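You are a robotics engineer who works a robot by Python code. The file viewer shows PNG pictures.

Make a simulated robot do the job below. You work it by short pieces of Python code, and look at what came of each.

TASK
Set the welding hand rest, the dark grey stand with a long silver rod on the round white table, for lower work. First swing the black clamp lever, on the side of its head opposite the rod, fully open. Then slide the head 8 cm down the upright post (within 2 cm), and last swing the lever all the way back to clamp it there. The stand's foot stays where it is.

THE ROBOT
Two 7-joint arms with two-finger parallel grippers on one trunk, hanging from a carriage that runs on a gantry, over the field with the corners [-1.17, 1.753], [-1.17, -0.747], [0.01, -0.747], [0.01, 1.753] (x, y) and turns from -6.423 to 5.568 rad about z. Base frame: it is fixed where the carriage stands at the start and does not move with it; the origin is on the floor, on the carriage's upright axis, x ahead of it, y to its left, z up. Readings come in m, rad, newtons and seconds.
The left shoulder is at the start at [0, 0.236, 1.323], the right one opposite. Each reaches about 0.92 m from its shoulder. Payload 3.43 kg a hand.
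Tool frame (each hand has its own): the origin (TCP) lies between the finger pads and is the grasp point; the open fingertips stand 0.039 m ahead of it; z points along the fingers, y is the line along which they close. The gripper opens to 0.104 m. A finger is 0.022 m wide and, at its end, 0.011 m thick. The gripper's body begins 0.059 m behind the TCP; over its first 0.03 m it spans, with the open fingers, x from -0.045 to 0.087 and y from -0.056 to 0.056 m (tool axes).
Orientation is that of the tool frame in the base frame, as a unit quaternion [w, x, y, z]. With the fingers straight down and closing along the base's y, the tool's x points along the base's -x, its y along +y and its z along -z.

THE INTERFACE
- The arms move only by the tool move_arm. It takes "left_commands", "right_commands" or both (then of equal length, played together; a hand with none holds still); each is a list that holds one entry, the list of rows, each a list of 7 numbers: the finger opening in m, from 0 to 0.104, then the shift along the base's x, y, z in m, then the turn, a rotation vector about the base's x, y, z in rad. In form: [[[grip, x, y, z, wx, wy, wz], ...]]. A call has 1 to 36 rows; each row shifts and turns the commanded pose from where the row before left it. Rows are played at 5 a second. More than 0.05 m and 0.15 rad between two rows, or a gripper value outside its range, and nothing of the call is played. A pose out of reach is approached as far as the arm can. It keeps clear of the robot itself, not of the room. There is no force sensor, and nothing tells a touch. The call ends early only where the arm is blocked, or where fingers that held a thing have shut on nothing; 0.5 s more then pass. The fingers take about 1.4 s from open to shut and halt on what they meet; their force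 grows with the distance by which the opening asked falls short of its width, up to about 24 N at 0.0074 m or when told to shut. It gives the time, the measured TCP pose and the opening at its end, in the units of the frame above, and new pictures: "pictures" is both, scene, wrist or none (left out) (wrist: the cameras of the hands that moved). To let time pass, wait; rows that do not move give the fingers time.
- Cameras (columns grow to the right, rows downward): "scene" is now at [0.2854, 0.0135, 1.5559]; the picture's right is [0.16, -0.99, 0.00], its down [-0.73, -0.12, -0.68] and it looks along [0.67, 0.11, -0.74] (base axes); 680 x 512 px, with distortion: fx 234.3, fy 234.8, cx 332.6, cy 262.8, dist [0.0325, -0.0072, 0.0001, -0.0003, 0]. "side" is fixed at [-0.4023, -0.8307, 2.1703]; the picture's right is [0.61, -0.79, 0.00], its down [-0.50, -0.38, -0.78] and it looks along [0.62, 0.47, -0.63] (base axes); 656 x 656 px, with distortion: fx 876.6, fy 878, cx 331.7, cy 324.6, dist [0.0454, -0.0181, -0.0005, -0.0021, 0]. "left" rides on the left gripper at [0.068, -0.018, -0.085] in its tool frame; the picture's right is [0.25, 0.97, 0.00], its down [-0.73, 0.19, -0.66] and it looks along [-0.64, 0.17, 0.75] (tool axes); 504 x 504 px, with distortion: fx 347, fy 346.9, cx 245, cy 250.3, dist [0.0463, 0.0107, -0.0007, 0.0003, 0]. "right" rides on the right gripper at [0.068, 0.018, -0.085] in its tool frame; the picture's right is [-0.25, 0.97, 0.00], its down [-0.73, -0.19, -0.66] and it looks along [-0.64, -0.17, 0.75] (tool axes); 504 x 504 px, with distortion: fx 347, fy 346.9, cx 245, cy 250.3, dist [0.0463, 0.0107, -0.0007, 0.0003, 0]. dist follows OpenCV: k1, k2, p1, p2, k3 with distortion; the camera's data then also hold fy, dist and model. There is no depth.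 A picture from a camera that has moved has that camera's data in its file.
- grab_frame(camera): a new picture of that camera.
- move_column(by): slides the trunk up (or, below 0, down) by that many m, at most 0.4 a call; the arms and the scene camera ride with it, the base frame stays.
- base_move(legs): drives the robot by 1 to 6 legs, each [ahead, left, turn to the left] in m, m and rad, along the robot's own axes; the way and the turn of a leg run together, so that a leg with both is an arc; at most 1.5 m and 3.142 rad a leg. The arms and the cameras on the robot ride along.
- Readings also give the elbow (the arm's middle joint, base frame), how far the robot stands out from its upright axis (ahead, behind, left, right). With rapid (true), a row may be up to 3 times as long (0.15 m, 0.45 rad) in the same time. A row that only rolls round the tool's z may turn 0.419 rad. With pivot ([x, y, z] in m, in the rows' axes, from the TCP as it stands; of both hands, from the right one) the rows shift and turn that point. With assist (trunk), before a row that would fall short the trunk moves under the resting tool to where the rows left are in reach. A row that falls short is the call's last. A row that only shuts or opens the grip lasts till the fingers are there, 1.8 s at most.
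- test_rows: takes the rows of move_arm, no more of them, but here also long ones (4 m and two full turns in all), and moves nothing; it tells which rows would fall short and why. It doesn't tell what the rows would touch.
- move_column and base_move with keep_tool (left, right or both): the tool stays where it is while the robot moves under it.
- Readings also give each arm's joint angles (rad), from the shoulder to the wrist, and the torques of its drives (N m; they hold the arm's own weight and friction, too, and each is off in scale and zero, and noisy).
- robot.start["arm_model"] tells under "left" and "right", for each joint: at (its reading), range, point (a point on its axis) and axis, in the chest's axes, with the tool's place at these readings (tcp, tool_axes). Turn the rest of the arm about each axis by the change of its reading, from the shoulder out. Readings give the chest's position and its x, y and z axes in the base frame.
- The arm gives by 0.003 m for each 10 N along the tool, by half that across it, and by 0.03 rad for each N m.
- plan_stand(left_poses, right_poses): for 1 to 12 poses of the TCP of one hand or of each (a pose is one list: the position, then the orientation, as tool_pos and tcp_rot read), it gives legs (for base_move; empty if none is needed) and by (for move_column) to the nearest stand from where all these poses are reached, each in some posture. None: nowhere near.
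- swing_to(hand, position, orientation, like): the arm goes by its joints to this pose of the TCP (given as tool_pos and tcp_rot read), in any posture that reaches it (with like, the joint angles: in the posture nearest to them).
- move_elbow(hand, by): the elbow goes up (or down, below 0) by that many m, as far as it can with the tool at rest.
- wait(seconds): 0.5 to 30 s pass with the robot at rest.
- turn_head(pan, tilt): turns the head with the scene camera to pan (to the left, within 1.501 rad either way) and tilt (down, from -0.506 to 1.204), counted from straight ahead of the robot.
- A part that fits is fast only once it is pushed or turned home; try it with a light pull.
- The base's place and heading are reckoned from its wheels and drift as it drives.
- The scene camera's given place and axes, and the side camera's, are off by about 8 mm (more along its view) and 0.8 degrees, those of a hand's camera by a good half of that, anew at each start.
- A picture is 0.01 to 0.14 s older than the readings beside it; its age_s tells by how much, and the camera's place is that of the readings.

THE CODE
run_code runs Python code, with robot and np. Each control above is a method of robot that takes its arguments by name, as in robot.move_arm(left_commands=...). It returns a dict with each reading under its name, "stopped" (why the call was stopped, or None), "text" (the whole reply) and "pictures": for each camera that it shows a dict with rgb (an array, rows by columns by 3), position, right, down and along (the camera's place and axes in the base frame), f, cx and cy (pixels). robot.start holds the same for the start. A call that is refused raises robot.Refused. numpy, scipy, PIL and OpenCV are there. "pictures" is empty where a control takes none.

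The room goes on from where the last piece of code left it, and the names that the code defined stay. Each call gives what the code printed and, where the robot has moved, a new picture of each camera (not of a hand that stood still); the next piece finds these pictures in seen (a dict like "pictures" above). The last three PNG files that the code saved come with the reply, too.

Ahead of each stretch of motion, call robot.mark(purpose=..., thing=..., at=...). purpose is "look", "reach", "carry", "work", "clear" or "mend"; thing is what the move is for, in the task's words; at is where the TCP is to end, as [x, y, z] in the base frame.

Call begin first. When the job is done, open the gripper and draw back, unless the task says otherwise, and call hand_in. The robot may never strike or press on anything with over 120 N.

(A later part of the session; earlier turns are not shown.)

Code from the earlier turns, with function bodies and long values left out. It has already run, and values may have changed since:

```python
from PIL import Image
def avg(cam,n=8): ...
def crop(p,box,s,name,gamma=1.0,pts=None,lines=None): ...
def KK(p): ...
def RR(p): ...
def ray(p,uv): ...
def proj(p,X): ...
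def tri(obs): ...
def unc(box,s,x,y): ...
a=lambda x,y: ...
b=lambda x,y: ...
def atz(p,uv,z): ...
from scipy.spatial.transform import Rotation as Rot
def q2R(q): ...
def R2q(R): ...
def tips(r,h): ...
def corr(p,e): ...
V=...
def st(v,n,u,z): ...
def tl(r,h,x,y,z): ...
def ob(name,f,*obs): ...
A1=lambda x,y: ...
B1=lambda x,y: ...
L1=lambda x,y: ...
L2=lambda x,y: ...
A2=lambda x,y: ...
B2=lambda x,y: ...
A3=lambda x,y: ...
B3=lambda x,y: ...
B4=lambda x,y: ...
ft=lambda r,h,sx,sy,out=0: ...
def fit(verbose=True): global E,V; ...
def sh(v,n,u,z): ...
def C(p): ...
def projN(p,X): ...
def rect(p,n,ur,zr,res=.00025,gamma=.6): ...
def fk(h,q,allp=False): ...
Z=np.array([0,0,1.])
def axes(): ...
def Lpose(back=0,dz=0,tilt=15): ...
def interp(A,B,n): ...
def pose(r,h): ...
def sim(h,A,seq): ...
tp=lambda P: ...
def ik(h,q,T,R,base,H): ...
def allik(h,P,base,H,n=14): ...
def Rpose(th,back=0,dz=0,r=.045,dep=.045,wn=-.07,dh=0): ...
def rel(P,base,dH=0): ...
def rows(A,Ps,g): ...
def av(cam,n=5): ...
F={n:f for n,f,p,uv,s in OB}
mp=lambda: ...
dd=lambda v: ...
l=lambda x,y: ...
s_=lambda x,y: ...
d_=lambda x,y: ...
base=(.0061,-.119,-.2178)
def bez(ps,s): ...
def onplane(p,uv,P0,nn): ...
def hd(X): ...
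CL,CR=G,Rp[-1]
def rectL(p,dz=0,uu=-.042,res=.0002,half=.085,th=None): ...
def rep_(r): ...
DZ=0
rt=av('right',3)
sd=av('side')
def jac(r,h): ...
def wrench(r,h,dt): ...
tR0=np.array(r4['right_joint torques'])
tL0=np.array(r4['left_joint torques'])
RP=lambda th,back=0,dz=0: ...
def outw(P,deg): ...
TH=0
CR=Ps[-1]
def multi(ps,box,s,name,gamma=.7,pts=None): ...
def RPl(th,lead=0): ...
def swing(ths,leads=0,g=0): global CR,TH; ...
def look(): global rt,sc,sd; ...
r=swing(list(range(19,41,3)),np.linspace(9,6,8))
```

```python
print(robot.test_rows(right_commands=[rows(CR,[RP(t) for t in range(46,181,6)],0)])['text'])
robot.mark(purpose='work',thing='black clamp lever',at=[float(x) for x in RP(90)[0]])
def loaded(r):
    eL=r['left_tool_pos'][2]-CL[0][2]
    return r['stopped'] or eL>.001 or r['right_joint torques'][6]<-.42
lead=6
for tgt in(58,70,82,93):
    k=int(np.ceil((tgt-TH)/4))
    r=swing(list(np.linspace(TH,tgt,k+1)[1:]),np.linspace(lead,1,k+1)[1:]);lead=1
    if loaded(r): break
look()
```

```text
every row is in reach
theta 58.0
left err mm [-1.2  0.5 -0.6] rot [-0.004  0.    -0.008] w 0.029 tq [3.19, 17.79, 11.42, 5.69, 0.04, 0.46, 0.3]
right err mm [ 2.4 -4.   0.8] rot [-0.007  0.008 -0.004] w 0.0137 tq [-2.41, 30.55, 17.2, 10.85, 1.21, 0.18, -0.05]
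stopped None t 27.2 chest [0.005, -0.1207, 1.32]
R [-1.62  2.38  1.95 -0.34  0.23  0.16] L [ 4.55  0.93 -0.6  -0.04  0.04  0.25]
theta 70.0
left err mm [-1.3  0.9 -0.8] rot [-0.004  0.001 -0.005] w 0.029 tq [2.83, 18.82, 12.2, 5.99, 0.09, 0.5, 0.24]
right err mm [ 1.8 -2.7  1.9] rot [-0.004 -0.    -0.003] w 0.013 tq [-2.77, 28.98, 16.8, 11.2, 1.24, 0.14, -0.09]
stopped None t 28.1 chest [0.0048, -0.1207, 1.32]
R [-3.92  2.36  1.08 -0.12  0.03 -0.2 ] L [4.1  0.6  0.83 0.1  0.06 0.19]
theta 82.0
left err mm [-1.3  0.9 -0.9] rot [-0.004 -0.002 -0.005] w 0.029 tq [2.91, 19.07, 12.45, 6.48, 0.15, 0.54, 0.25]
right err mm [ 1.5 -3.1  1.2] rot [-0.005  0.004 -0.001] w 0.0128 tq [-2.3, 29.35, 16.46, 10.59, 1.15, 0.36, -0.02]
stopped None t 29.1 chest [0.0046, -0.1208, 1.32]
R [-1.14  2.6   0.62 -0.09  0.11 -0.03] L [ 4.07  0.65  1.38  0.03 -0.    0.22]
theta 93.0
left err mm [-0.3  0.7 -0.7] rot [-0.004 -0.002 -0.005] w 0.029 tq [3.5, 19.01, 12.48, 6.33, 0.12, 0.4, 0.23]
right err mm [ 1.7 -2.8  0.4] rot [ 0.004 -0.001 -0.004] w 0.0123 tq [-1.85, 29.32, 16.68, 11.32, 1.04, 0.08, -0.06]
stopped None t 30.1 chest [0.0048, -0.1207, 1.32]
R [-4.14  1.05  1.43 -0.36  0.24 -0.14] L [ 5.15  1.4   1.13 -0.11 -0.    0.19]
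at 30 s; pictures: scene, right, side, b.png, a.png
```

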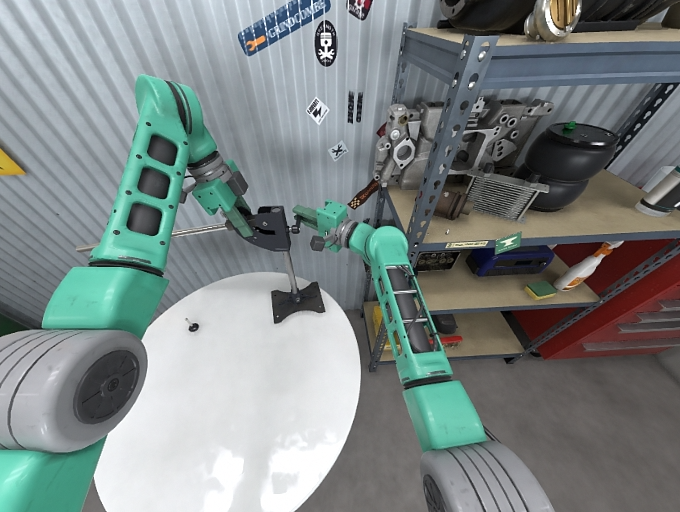

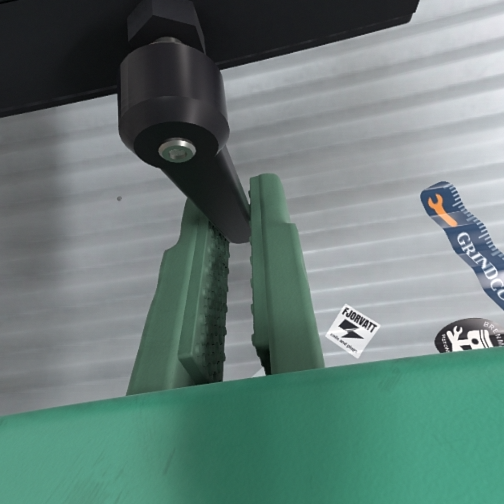

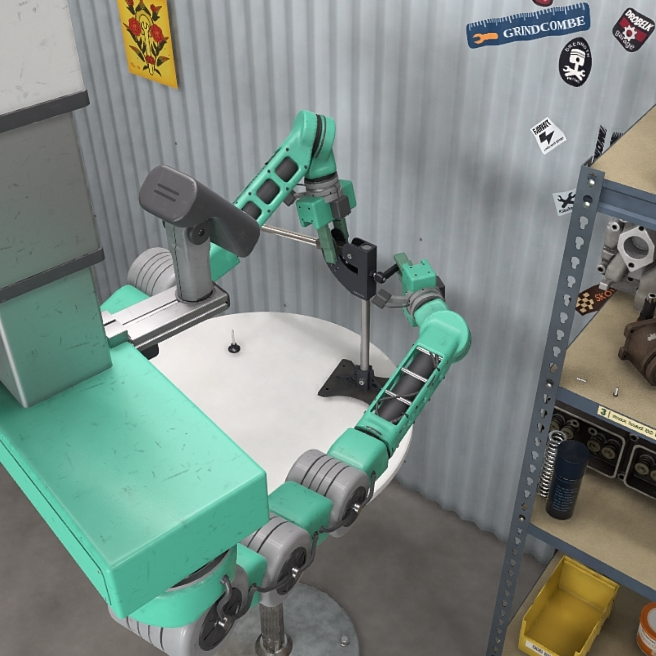

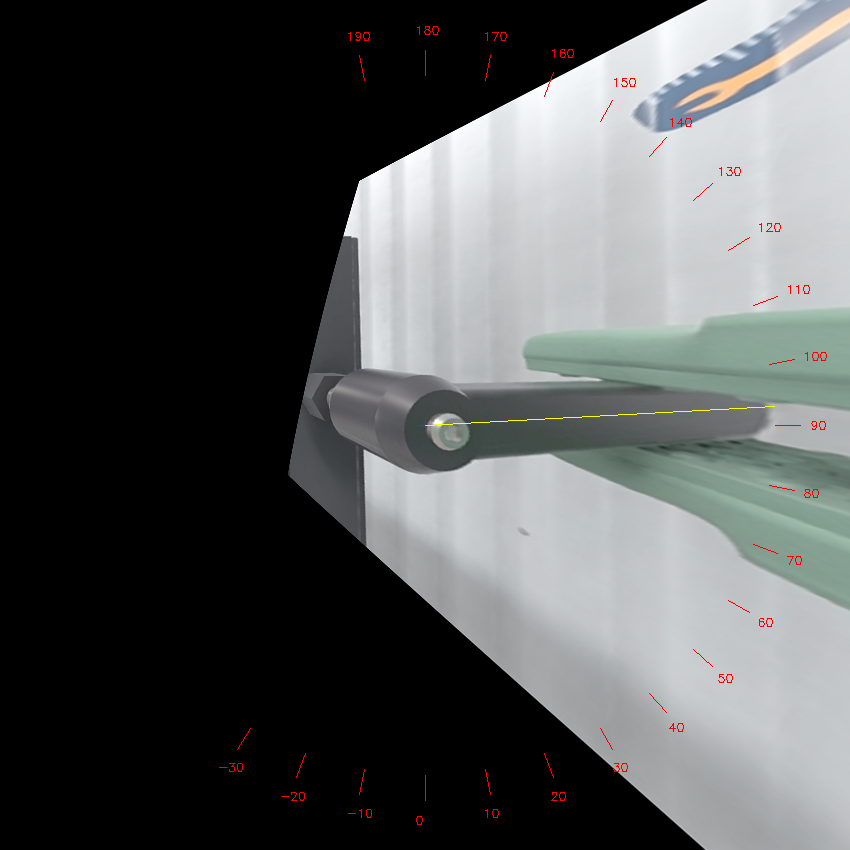

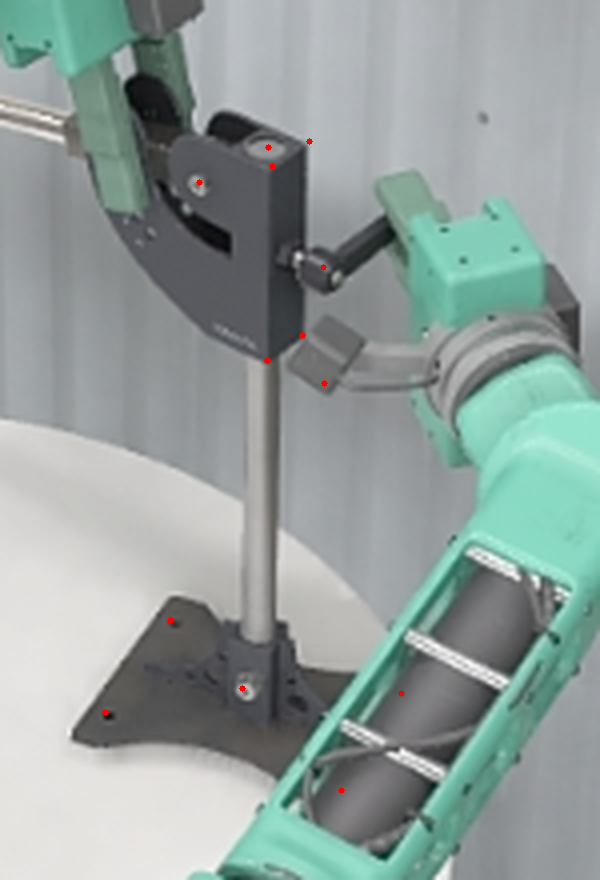

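```python
robot.mark(purpose='work',thing='black clamp lever',at=[float(x) for x in RP(150)[0]])
def loaded(r):
    eL=r['left_tool_pos'][2]-CL[0][2];yaw=Rot.from_matrix(pose(r,'left')[1]@CL[1].T).as_rotvec()[2]
    return r['stopped'] or eL>.001 or r['right_joint torques'][6]<-.33 or abs(yaw)>.02
for tgt in(106,118,130,143,156):
    k=int(np.ceil((tgt-TH)/4.5))
    r=swing(list(np.linspace(TH,tgt,k+1)[1:]),1)
    if loaded(r): break
look()
```

```text
theta 106.0
left err mm [-0.3  0.8 -0.8] rot [-0.004 -0.002 -0.005] w 0.029 tq [3.51, 19.7, 12.16, 6.58, 0.18, 0.45, 0.32]
right err mm [ 0.9 -1.6 -0.3] rot [ 0.009  0.004 -0.003] w 0.0133 tq [-1.22, 28.51, 15.71, 10.01, 0.54, -0.13, -0.22]
stopped None t 31.1 chest [0.0047, -0.1207, 1.32]
R [-2.46  0.61 -0.36 -0.56  0.15  0.12] L [ 6.64  1.16  1.6  -0.18  0.12  0.25]
theta 118.0
left err mm [-1.1 -0.3 -0.7] rot [-0.007 -0.003 -0.012] w 0.029 tq [2.83, 19.35, 12.51, 6.73, 0.08, 0.53, 0.45]
right err mm [ 1.2 -1.1 -6.2] rot [ 0.008  0.025 -0.006] w 0.0152 tq [-1.75, 34.33, 19.93, 13.53, 1.58, -0.18, -0.62]
stopped None t 32.0 chest [0.0046, -0.1215, 1.3209]
R [-4.08  0.5   5.67 -0.51 -0.37  0.32] L [5.42 0.15 1.65 0.09 0.02 0.42]
code21:6: RuntimeWarning: overflow encountered in cast
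  uv=projN(C(p),X).reshape(*Nn.shape,2).astype(np.float32)
at 32 s; pictures: scene, right, side, b.png, a.png
```

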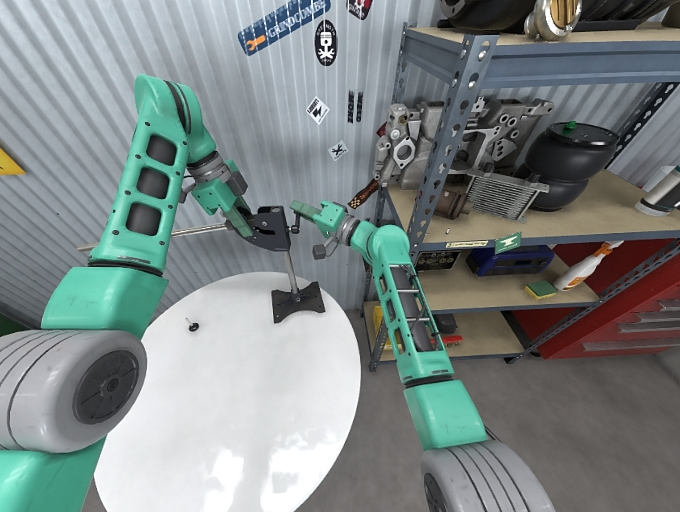

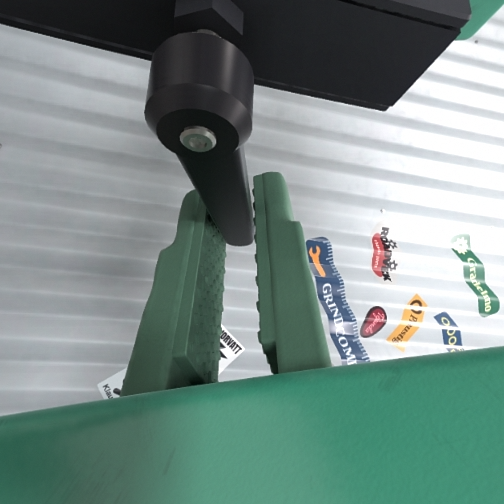

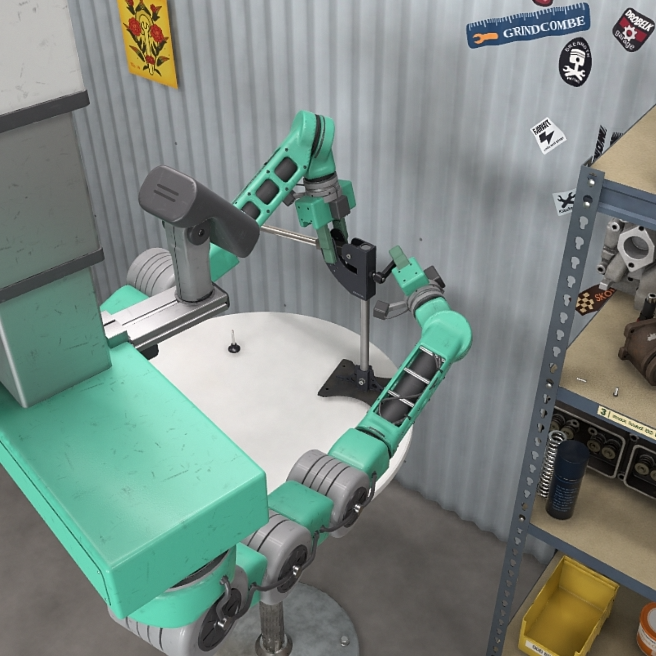

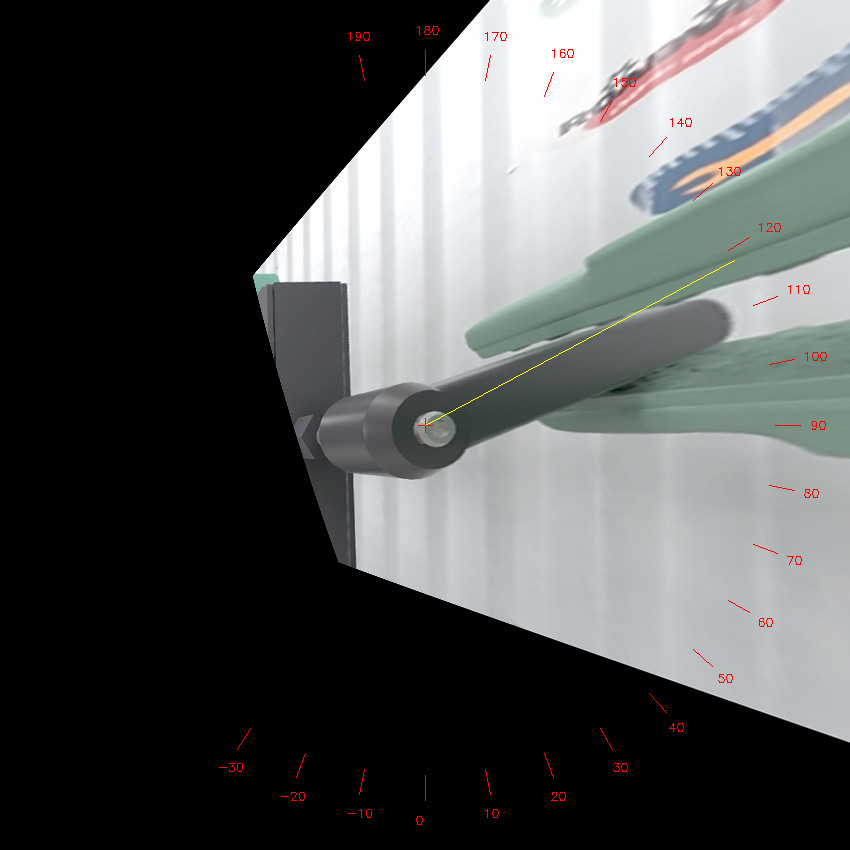

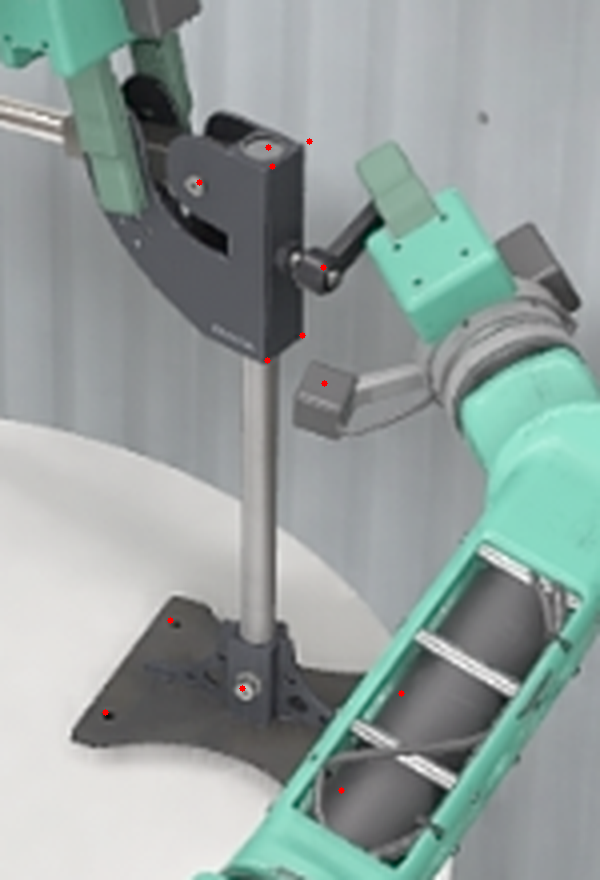

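```python
rt9,sd9,sc9=rt,sd,sc
dzs=[-.002,-.005,-.009,-.014,-.02,-.028,-.036,-.044,-.052,-.06,-.068,-.075,-.08]
ths=[115,113]+[112]*11
Lp=[(CL[0]+Z*d,CL[1]) for d in dzs];Rp=[RP(t,0,d) for t,d in zip(ths,dzs)]
Rc=[RP(t,0,-.08) for t in range(104,-17,-8)]
print(robot.test_rows(left_commands=[rows(CL,Lp+[Lp[-1]]*len(Rc),0)],right_commands=[rows(CR,Rp+Rc,0)])['text'])
for t in(110,90,70,50,30,15,0):
    q,e=ik('right',[-.18,.7,.3,.6,1.9,-1.42,2.1-np.radians(t)],*RP(t,0,-.08),base,1.32);p=fk('right',q,True)[2]
    print(t,q.round(2),round(e,4),np.linalg.norm(p[5]-p[1]).round(3))
```

```text
right hand would fall short: row 23 (row 23: the arm is stretched; short by 0.003 m and 0.07 rad; another posture of the arm reaches the last pose; with assist the robot looks for a place from which the rows are in reach)
110 [-0.29  1.07  0.13  0.27  2.02 -1.04 -0.28] 0.0 0.7
90 [-0.3   1.07  0.12  0.26  1.94 -1.    0.11] 0.0 0.7
70 [-0.29  1.12  0.09  0.2   1.89 -1.02  0.49] 0.0 0.702
50 [-0.28  1.19  0.04  0.14  1.85 -1.09  0.86] 0.0015 0.703
30 [-0.28  1.2   0.03  0.14  1.81 -1.19  1.25] 0.0035 0.703
15 [-0.27  1.2   0.03  0.14  1.8  -1.28  1.54] 0.0041 0.703
0 [-0.26  1.2   0.03  0.14  1.81 -1.36  1.83] 0.0029 0.703
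at 32 s; pictures: scene, side
```

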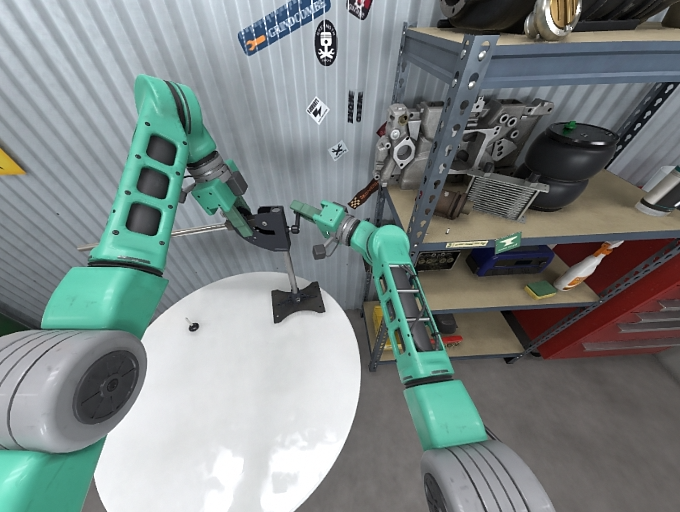

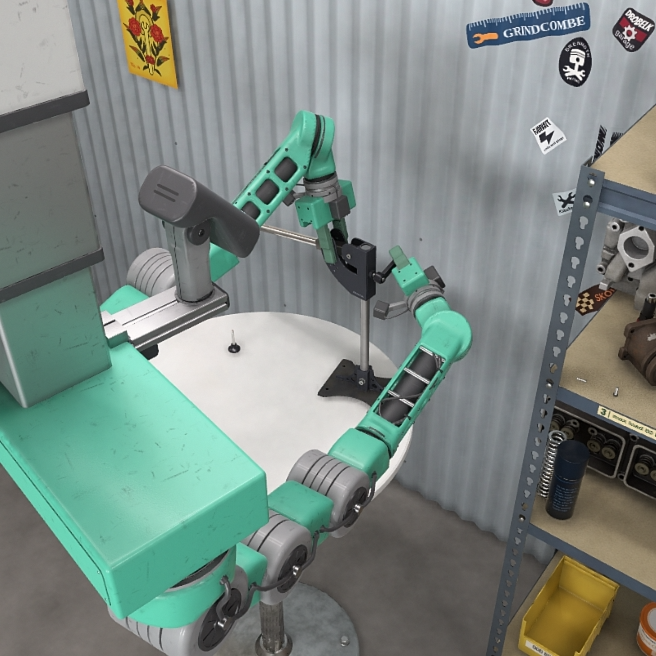

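```python
dzs=[-.001,-.004,-.007,-.011,-.015];ths=[115,113,113,113,113]
Lp=[(CL[0]+Z*d,CL[1]) for d in dzs];Rp=[RP(t,0,d) for t,d in zip(ths,dzs)]
robot.mark(purpose='work',thing='head of the welding hand rest',at=[float(x) for x in CL[0]-.08*Z])
r=robot.move_arm(left_commands=[rows(CL,Lp,0)],right_commands=[rows(CR,Rp,0)])
CL,CR,TH,DZ=Lp[-1],Rp[-1],113,-.015;rep_(r)
print('R',wrench(r,'right',np.array(r['right_joint torques'])-tR0),'L',wrench(r,'left',np.array(r['left_joint torques'])-tL0))
look()
```

```text
left err mm [0.3 0.  1. ] rot [-0.005 -0.001 -0.008] w 0.029 tq [3.45, 17.62, 11.24, 5.75, -0.08, 0.35, 0.38]
right err mm [ 1.1 -1.3 -0. ] rot [ 0.003  0.007 -0.005] w 0.0136 tq [-2.19, 28.5, 16.66, 11.2, 0.74, -0.27, -0.24]
stopped None t 33.4 chest [0.0055, -0.1201, 1.3198]
R [-5.46  1.06  0.91 -0.55  0.14 -0.17] L [ 5.29  1.13 -0.99 -0.03  0.02  0.34]
at 33 s; pictures: scene, right, left, side, b.png, a.png
```

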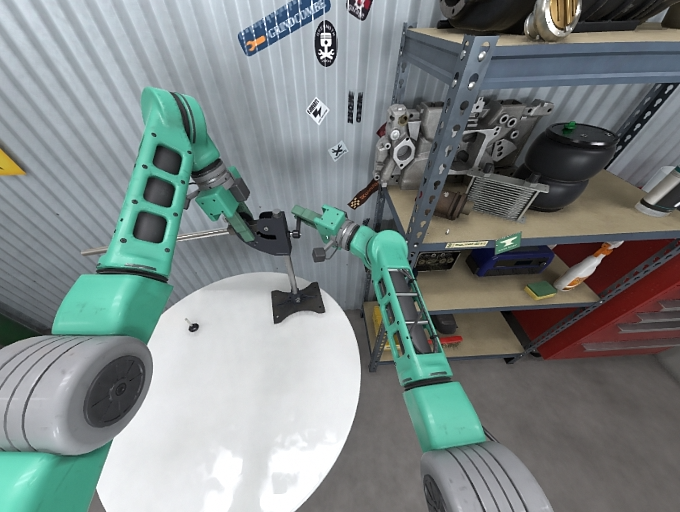

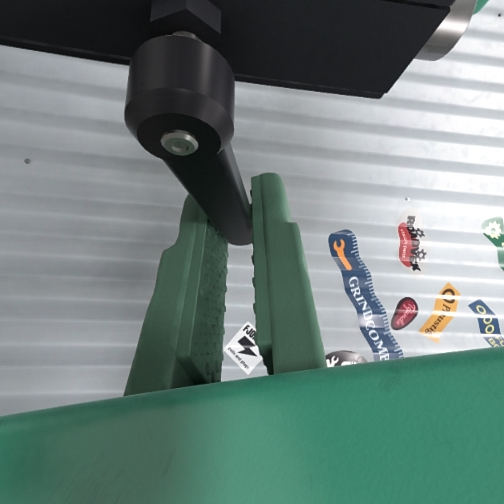

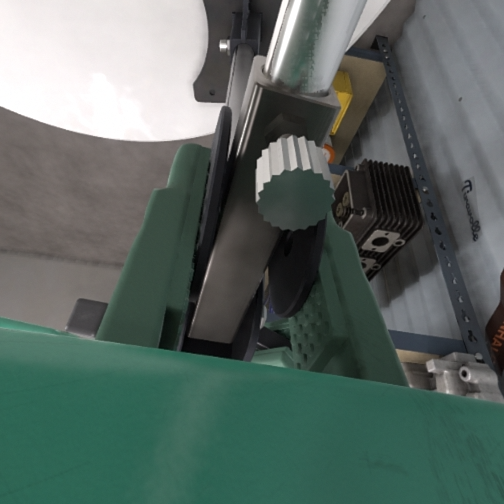

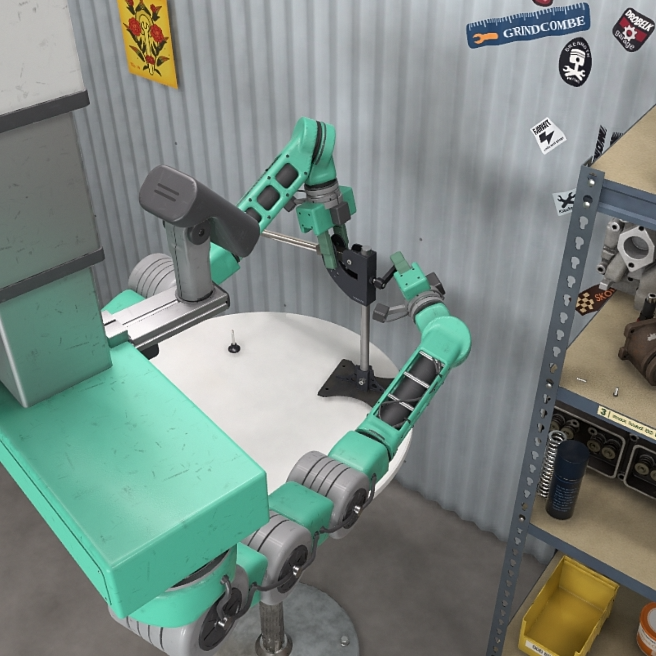

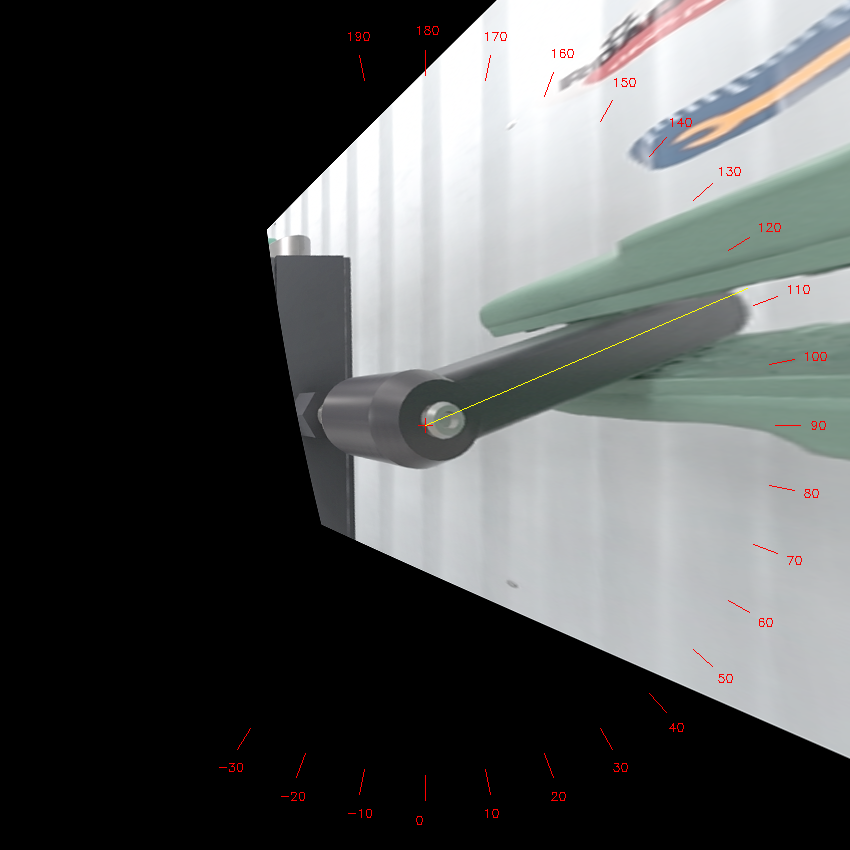

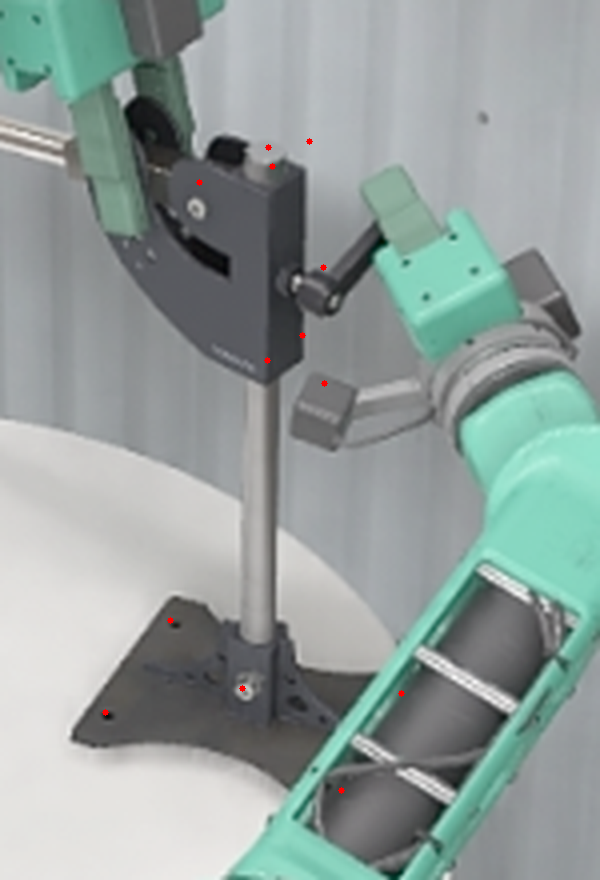

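```python
r=robot.move_column(by=-.066)
CL=(CL[0]-.066*Z,CL[1]);CR=(CR[0]-.066*Z,CR[1]);DZ-=.066;rep_(r)
mp0=mp
mp=lambda:[F[k](V) for k in('hBL','hBR','hFL','hFR','fb','pt')]+[F[k](V)-.08*Z for k in('hub','lt','pb','tFR','tBR','bFR','bBR')]
look()
Rc=[RP(t,0,DZ) for t in range(104,-17,-8)]
print(robot.test_rows(right_commands=[rows(CR,Rc,0)])['text'])
```

```text
left err mm [-2.  -0.1  1. ] rot [-0.005 -0.004 -0.01 ] w 0.029 tq [3.91, 18.26, 11.85, 5.84, -0.24, 0.21, 0.34]
right err mm [ 1.2 -1.5  0.2] rot [ 0.002  0.007 -0.006] w 0.0136 tq [-2.46, 29.34, 16.56, 10.83, 0.97, -0.34, -0.34]
stopped None t 34.7 chest [0.0058, -0.121, 1.2571]
every row is in reach
at 35 s; pictures: scene, right, left, side, b.png, a.png
```

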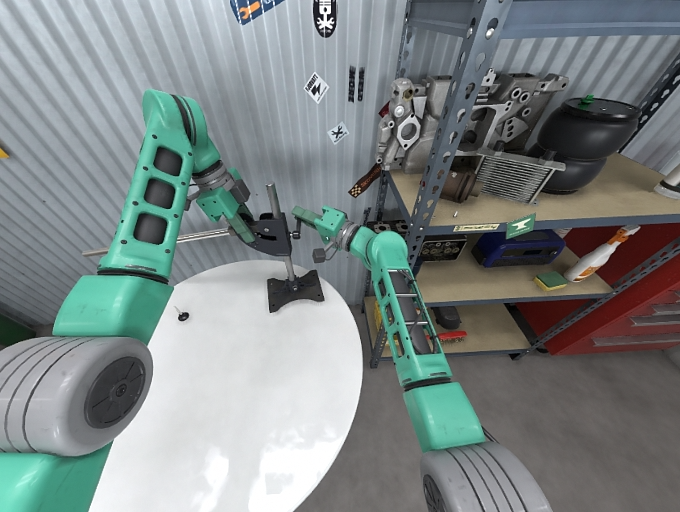

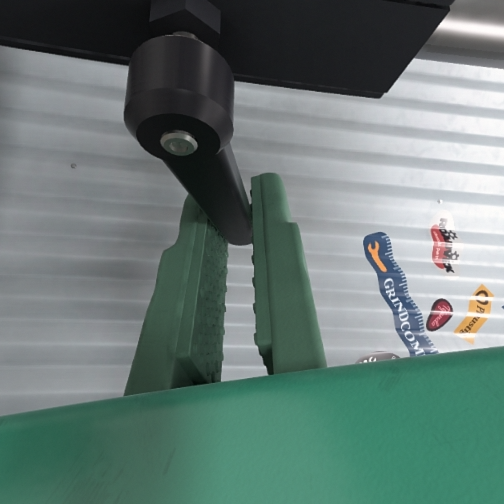

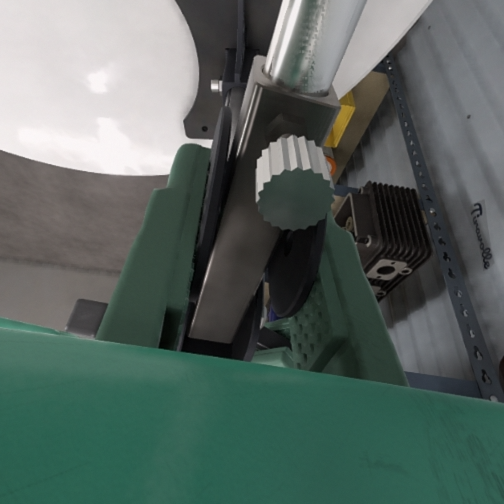

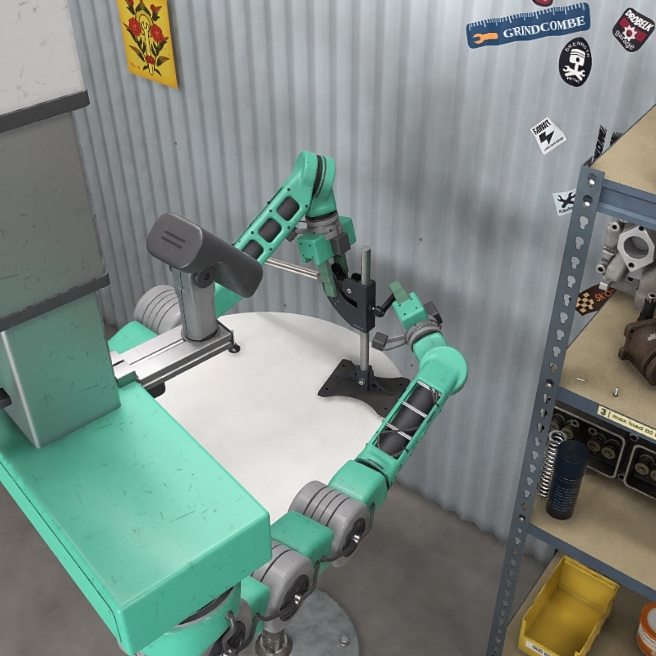

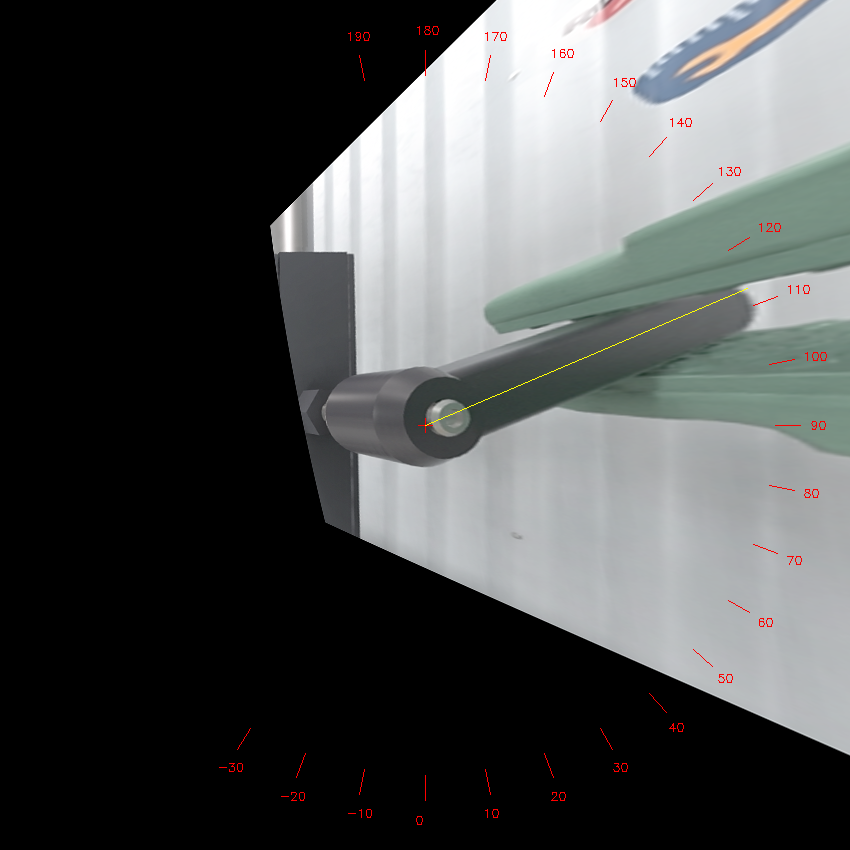

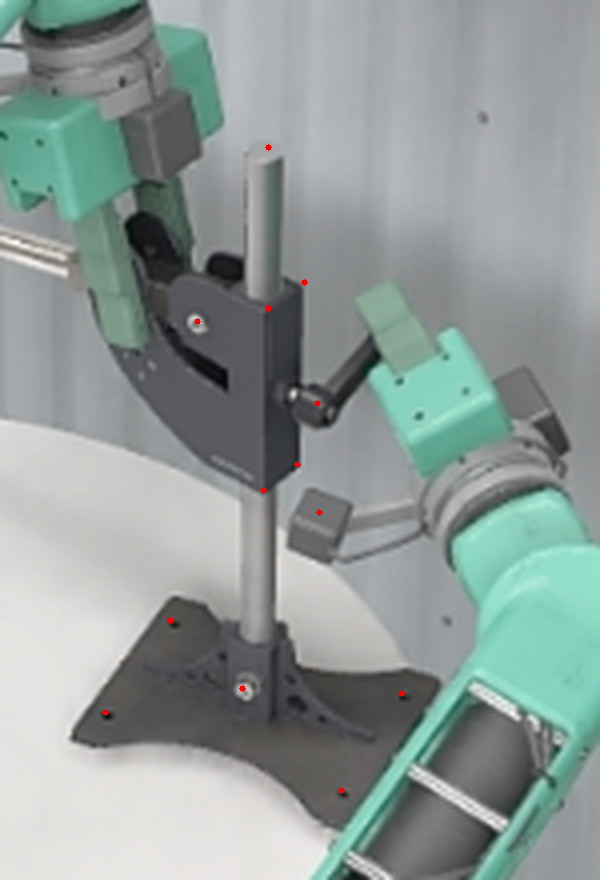

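```python
ths=[110,105]+list(range(99,26,-6))+[22,17,13,9,5,2,-1,-4,-7,-10]
leads=[float(np.interp(t,[0,25,110],[-9,-1,0])) for t in ths]
robot.mark(purpose='work',thing='black clamp lever',at=[float(x) for x in RP(-10,0,DZ)[0]])
r=swing(ths,leads);look()
```

```text
theta -10
left err mm [-1.1  1.2 -0.9] rot [ 0.002  0.009 -0.029] w 0.03 tq [3.44, 18.25, 11.76, 6.51, 0.03, 0.17, 0.94]
right err mm [ 1.5 -2.5 -2.4] rot [-0.014 -0.006  0.002] w 0.0204 tq [-2.39, 30.16, 18.09, 10.99, 2.32, -0.51, 0.56]
stopped None t 40.2 chest [0.0064, -0.1197, 1.2547]
R [-11.19  -1.09   5.18   0.16   0.64   0.08] L [12.72 -0.54 -0.92 -0.24 -0.03  0.93]
at 40 s; pictures: scene, right, side, b.png, a.png
```

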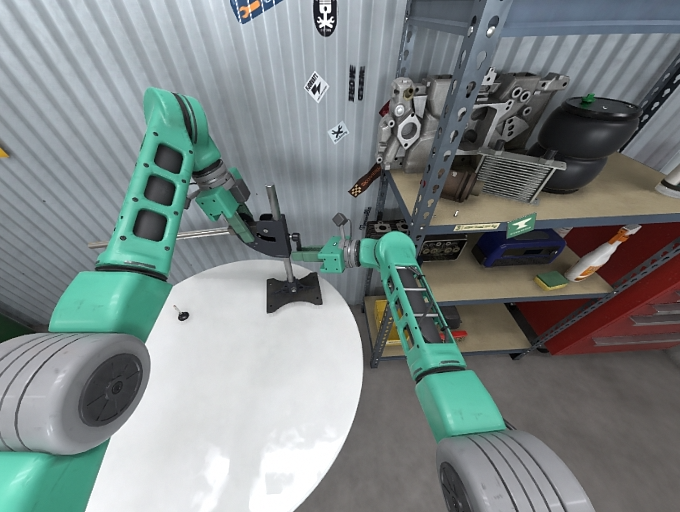

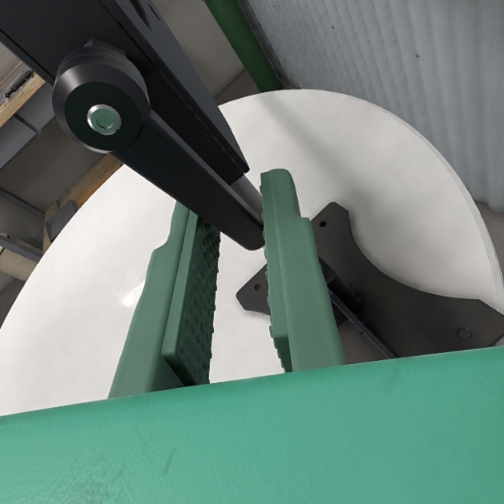

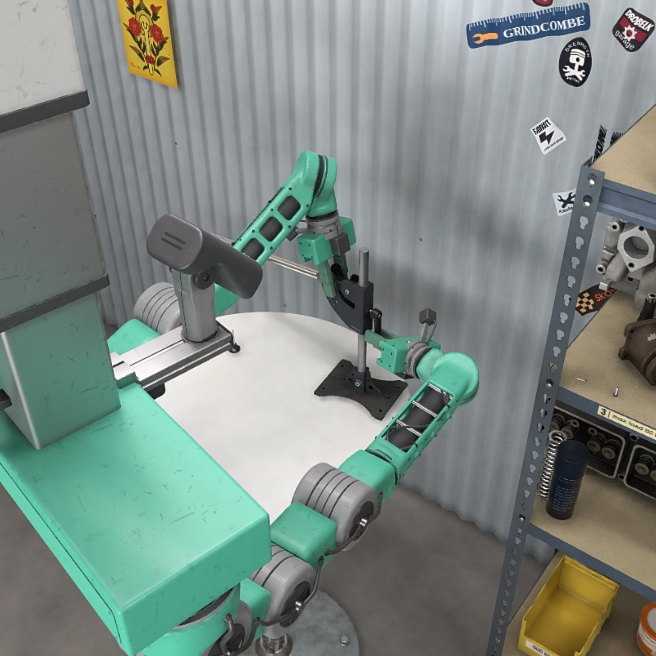

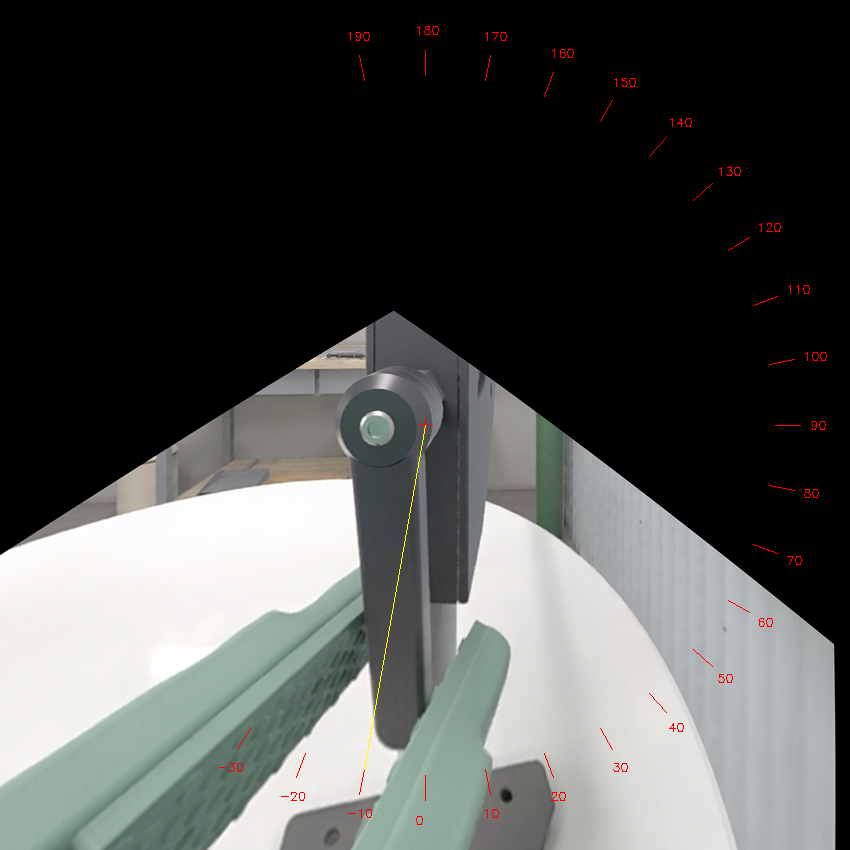

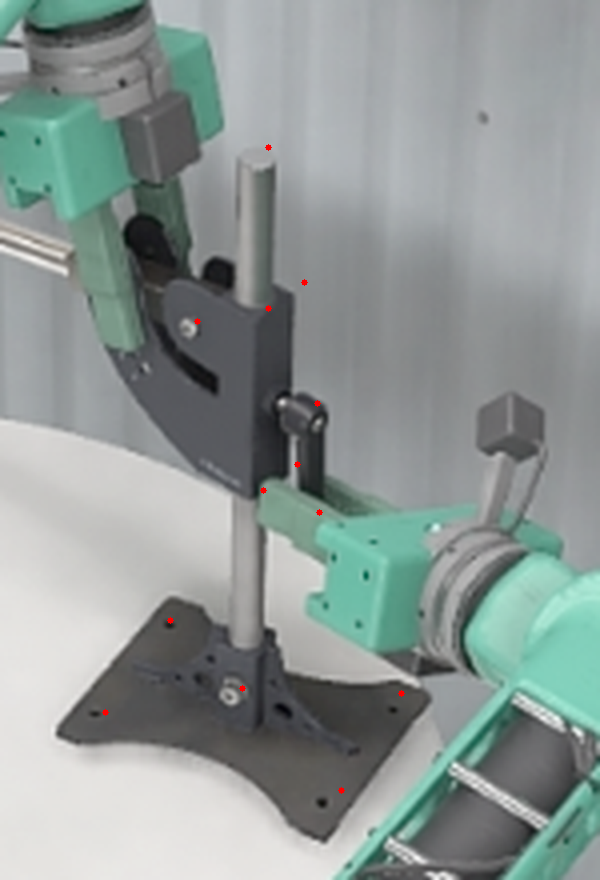

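```python
rt10=rt
r=swing([-11.5,-13,-14],[-11,-13,-15]);look()
```

```text
theta -14
left err mm [-1.4  1.3 -0.9] rot [ 0.002  0.011 -0.032] w 0.03 tq [3.1, 18.42, 11.61, 6.81, 0.07, 0.2, 0.95]
right err mm [ 2.1 -1.5 -2.7] rot [-0.012 -0.004  0.008] w 0.023 tq [-2.44, 32.54, 18.74, 11.54, 2.75, -0.32, 0.57]
stopped None t 41.4 chest [0.006, -0.1191, 1.2533]
R [-10.18  -0.88   6.99   0.22   0.68   0.27] L [13.05 -1.07 -0.74 -0.19 -0.03  0.94]
at 41 s; pictures: scene, right, side, b.png, a.png
```

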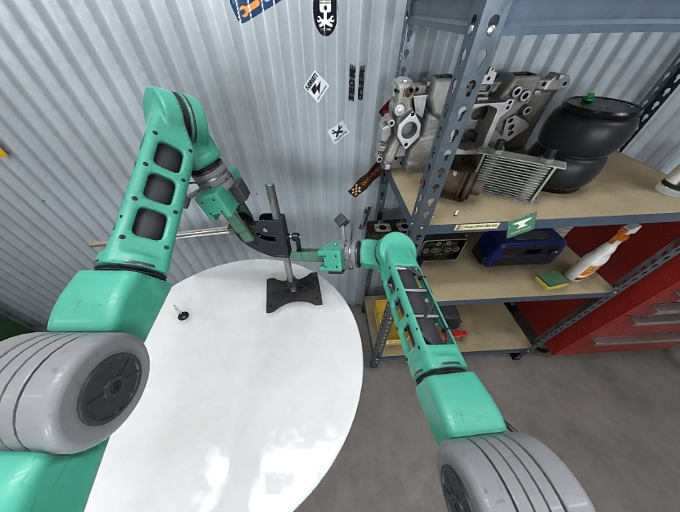

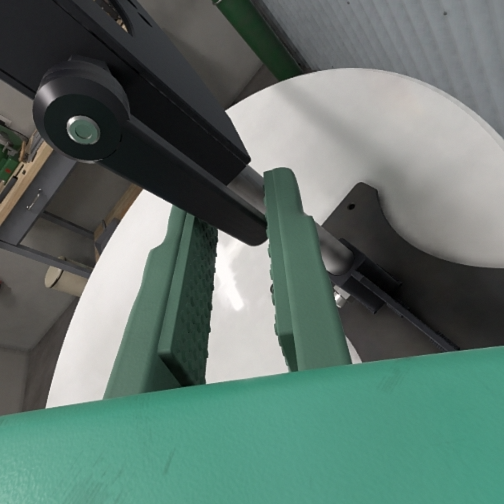

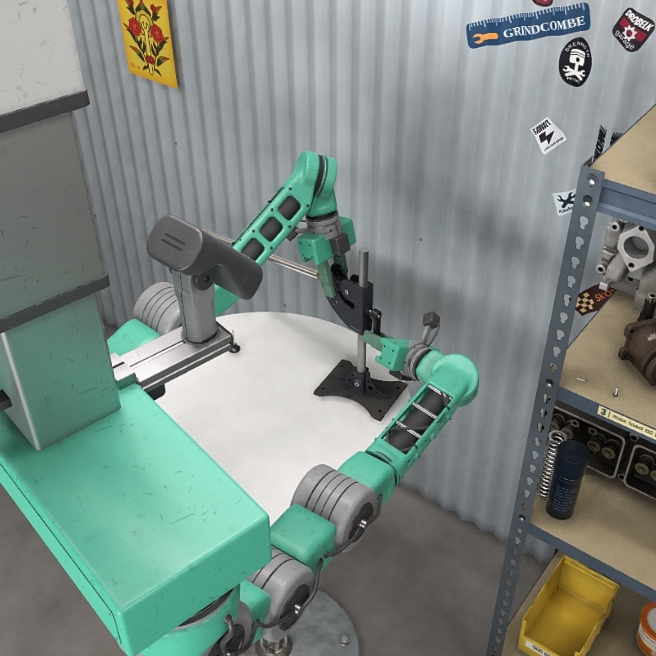

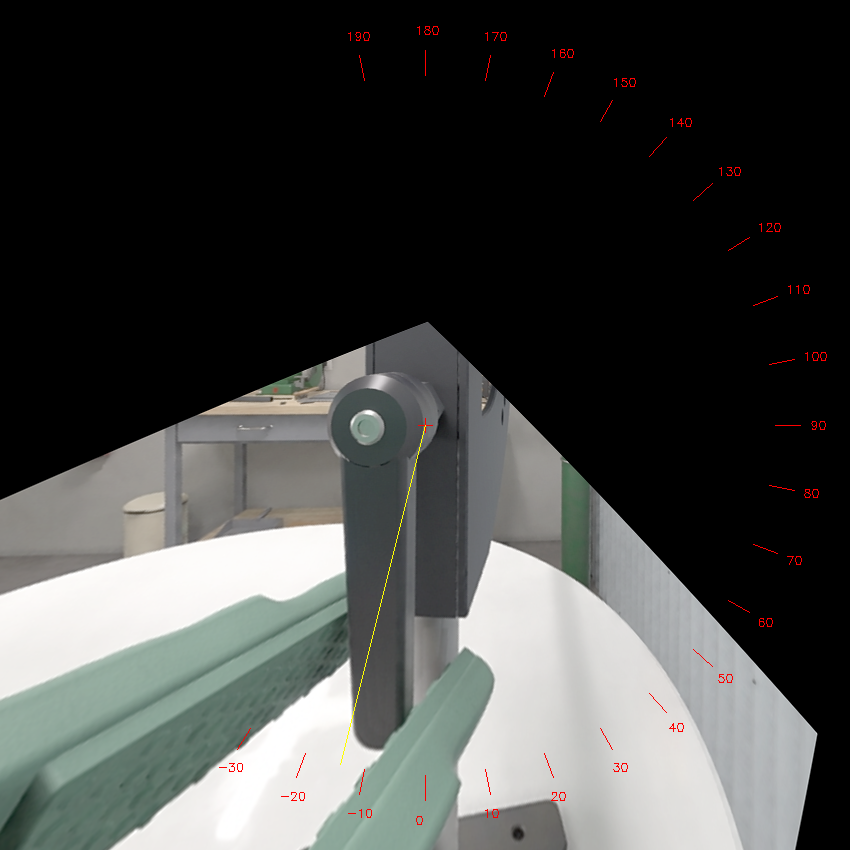

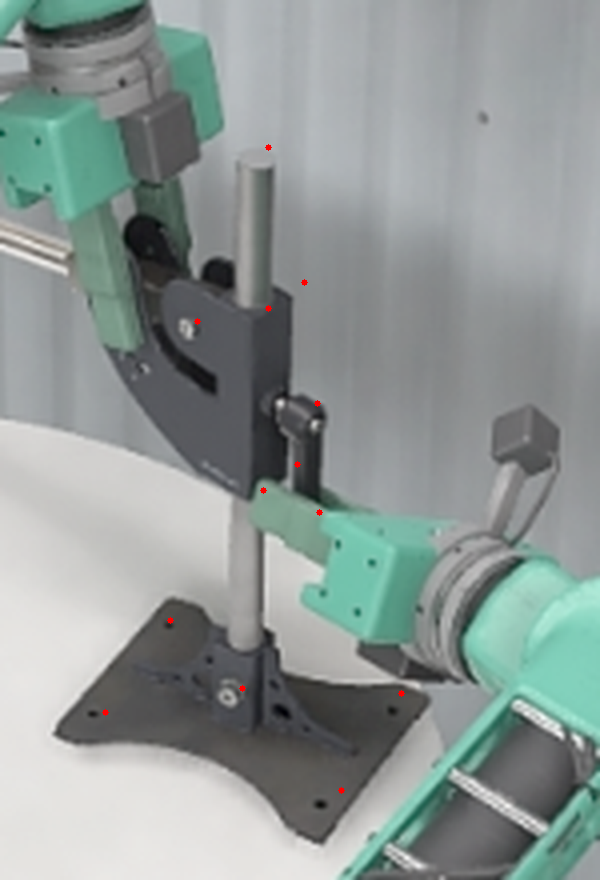

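```python
rt11=rt
r=swing([-15.5,-16.5],[-15,-15]);look()
```

```text
theta -16.5
left err mm [-3.8  1.2 -0.3] rot [ 0.007  0.015 -0.035] w 0.031 tq [2.97, 18.5, 11.04, 6.16, 0.13, 0.19, 0.96]
right err mm [ 0.9 -1.3 -3.9] rot [-0.01  -0.005  0.004] w 0.0231 tq [-2.42, 32.9, 19.64, 12.54, 2.8, -0.05, 0.5]
stopped None t 42.3 chest [0.0058, -0.119, 1.2533]
R [-9.17 -0.38  7.96  0.06  0.61  0.15] L [14.53 -1.36 -1.42 -0.23  0.14  0.91]
at 42 s; pictures: scene, right, side, b.png, a.png
```

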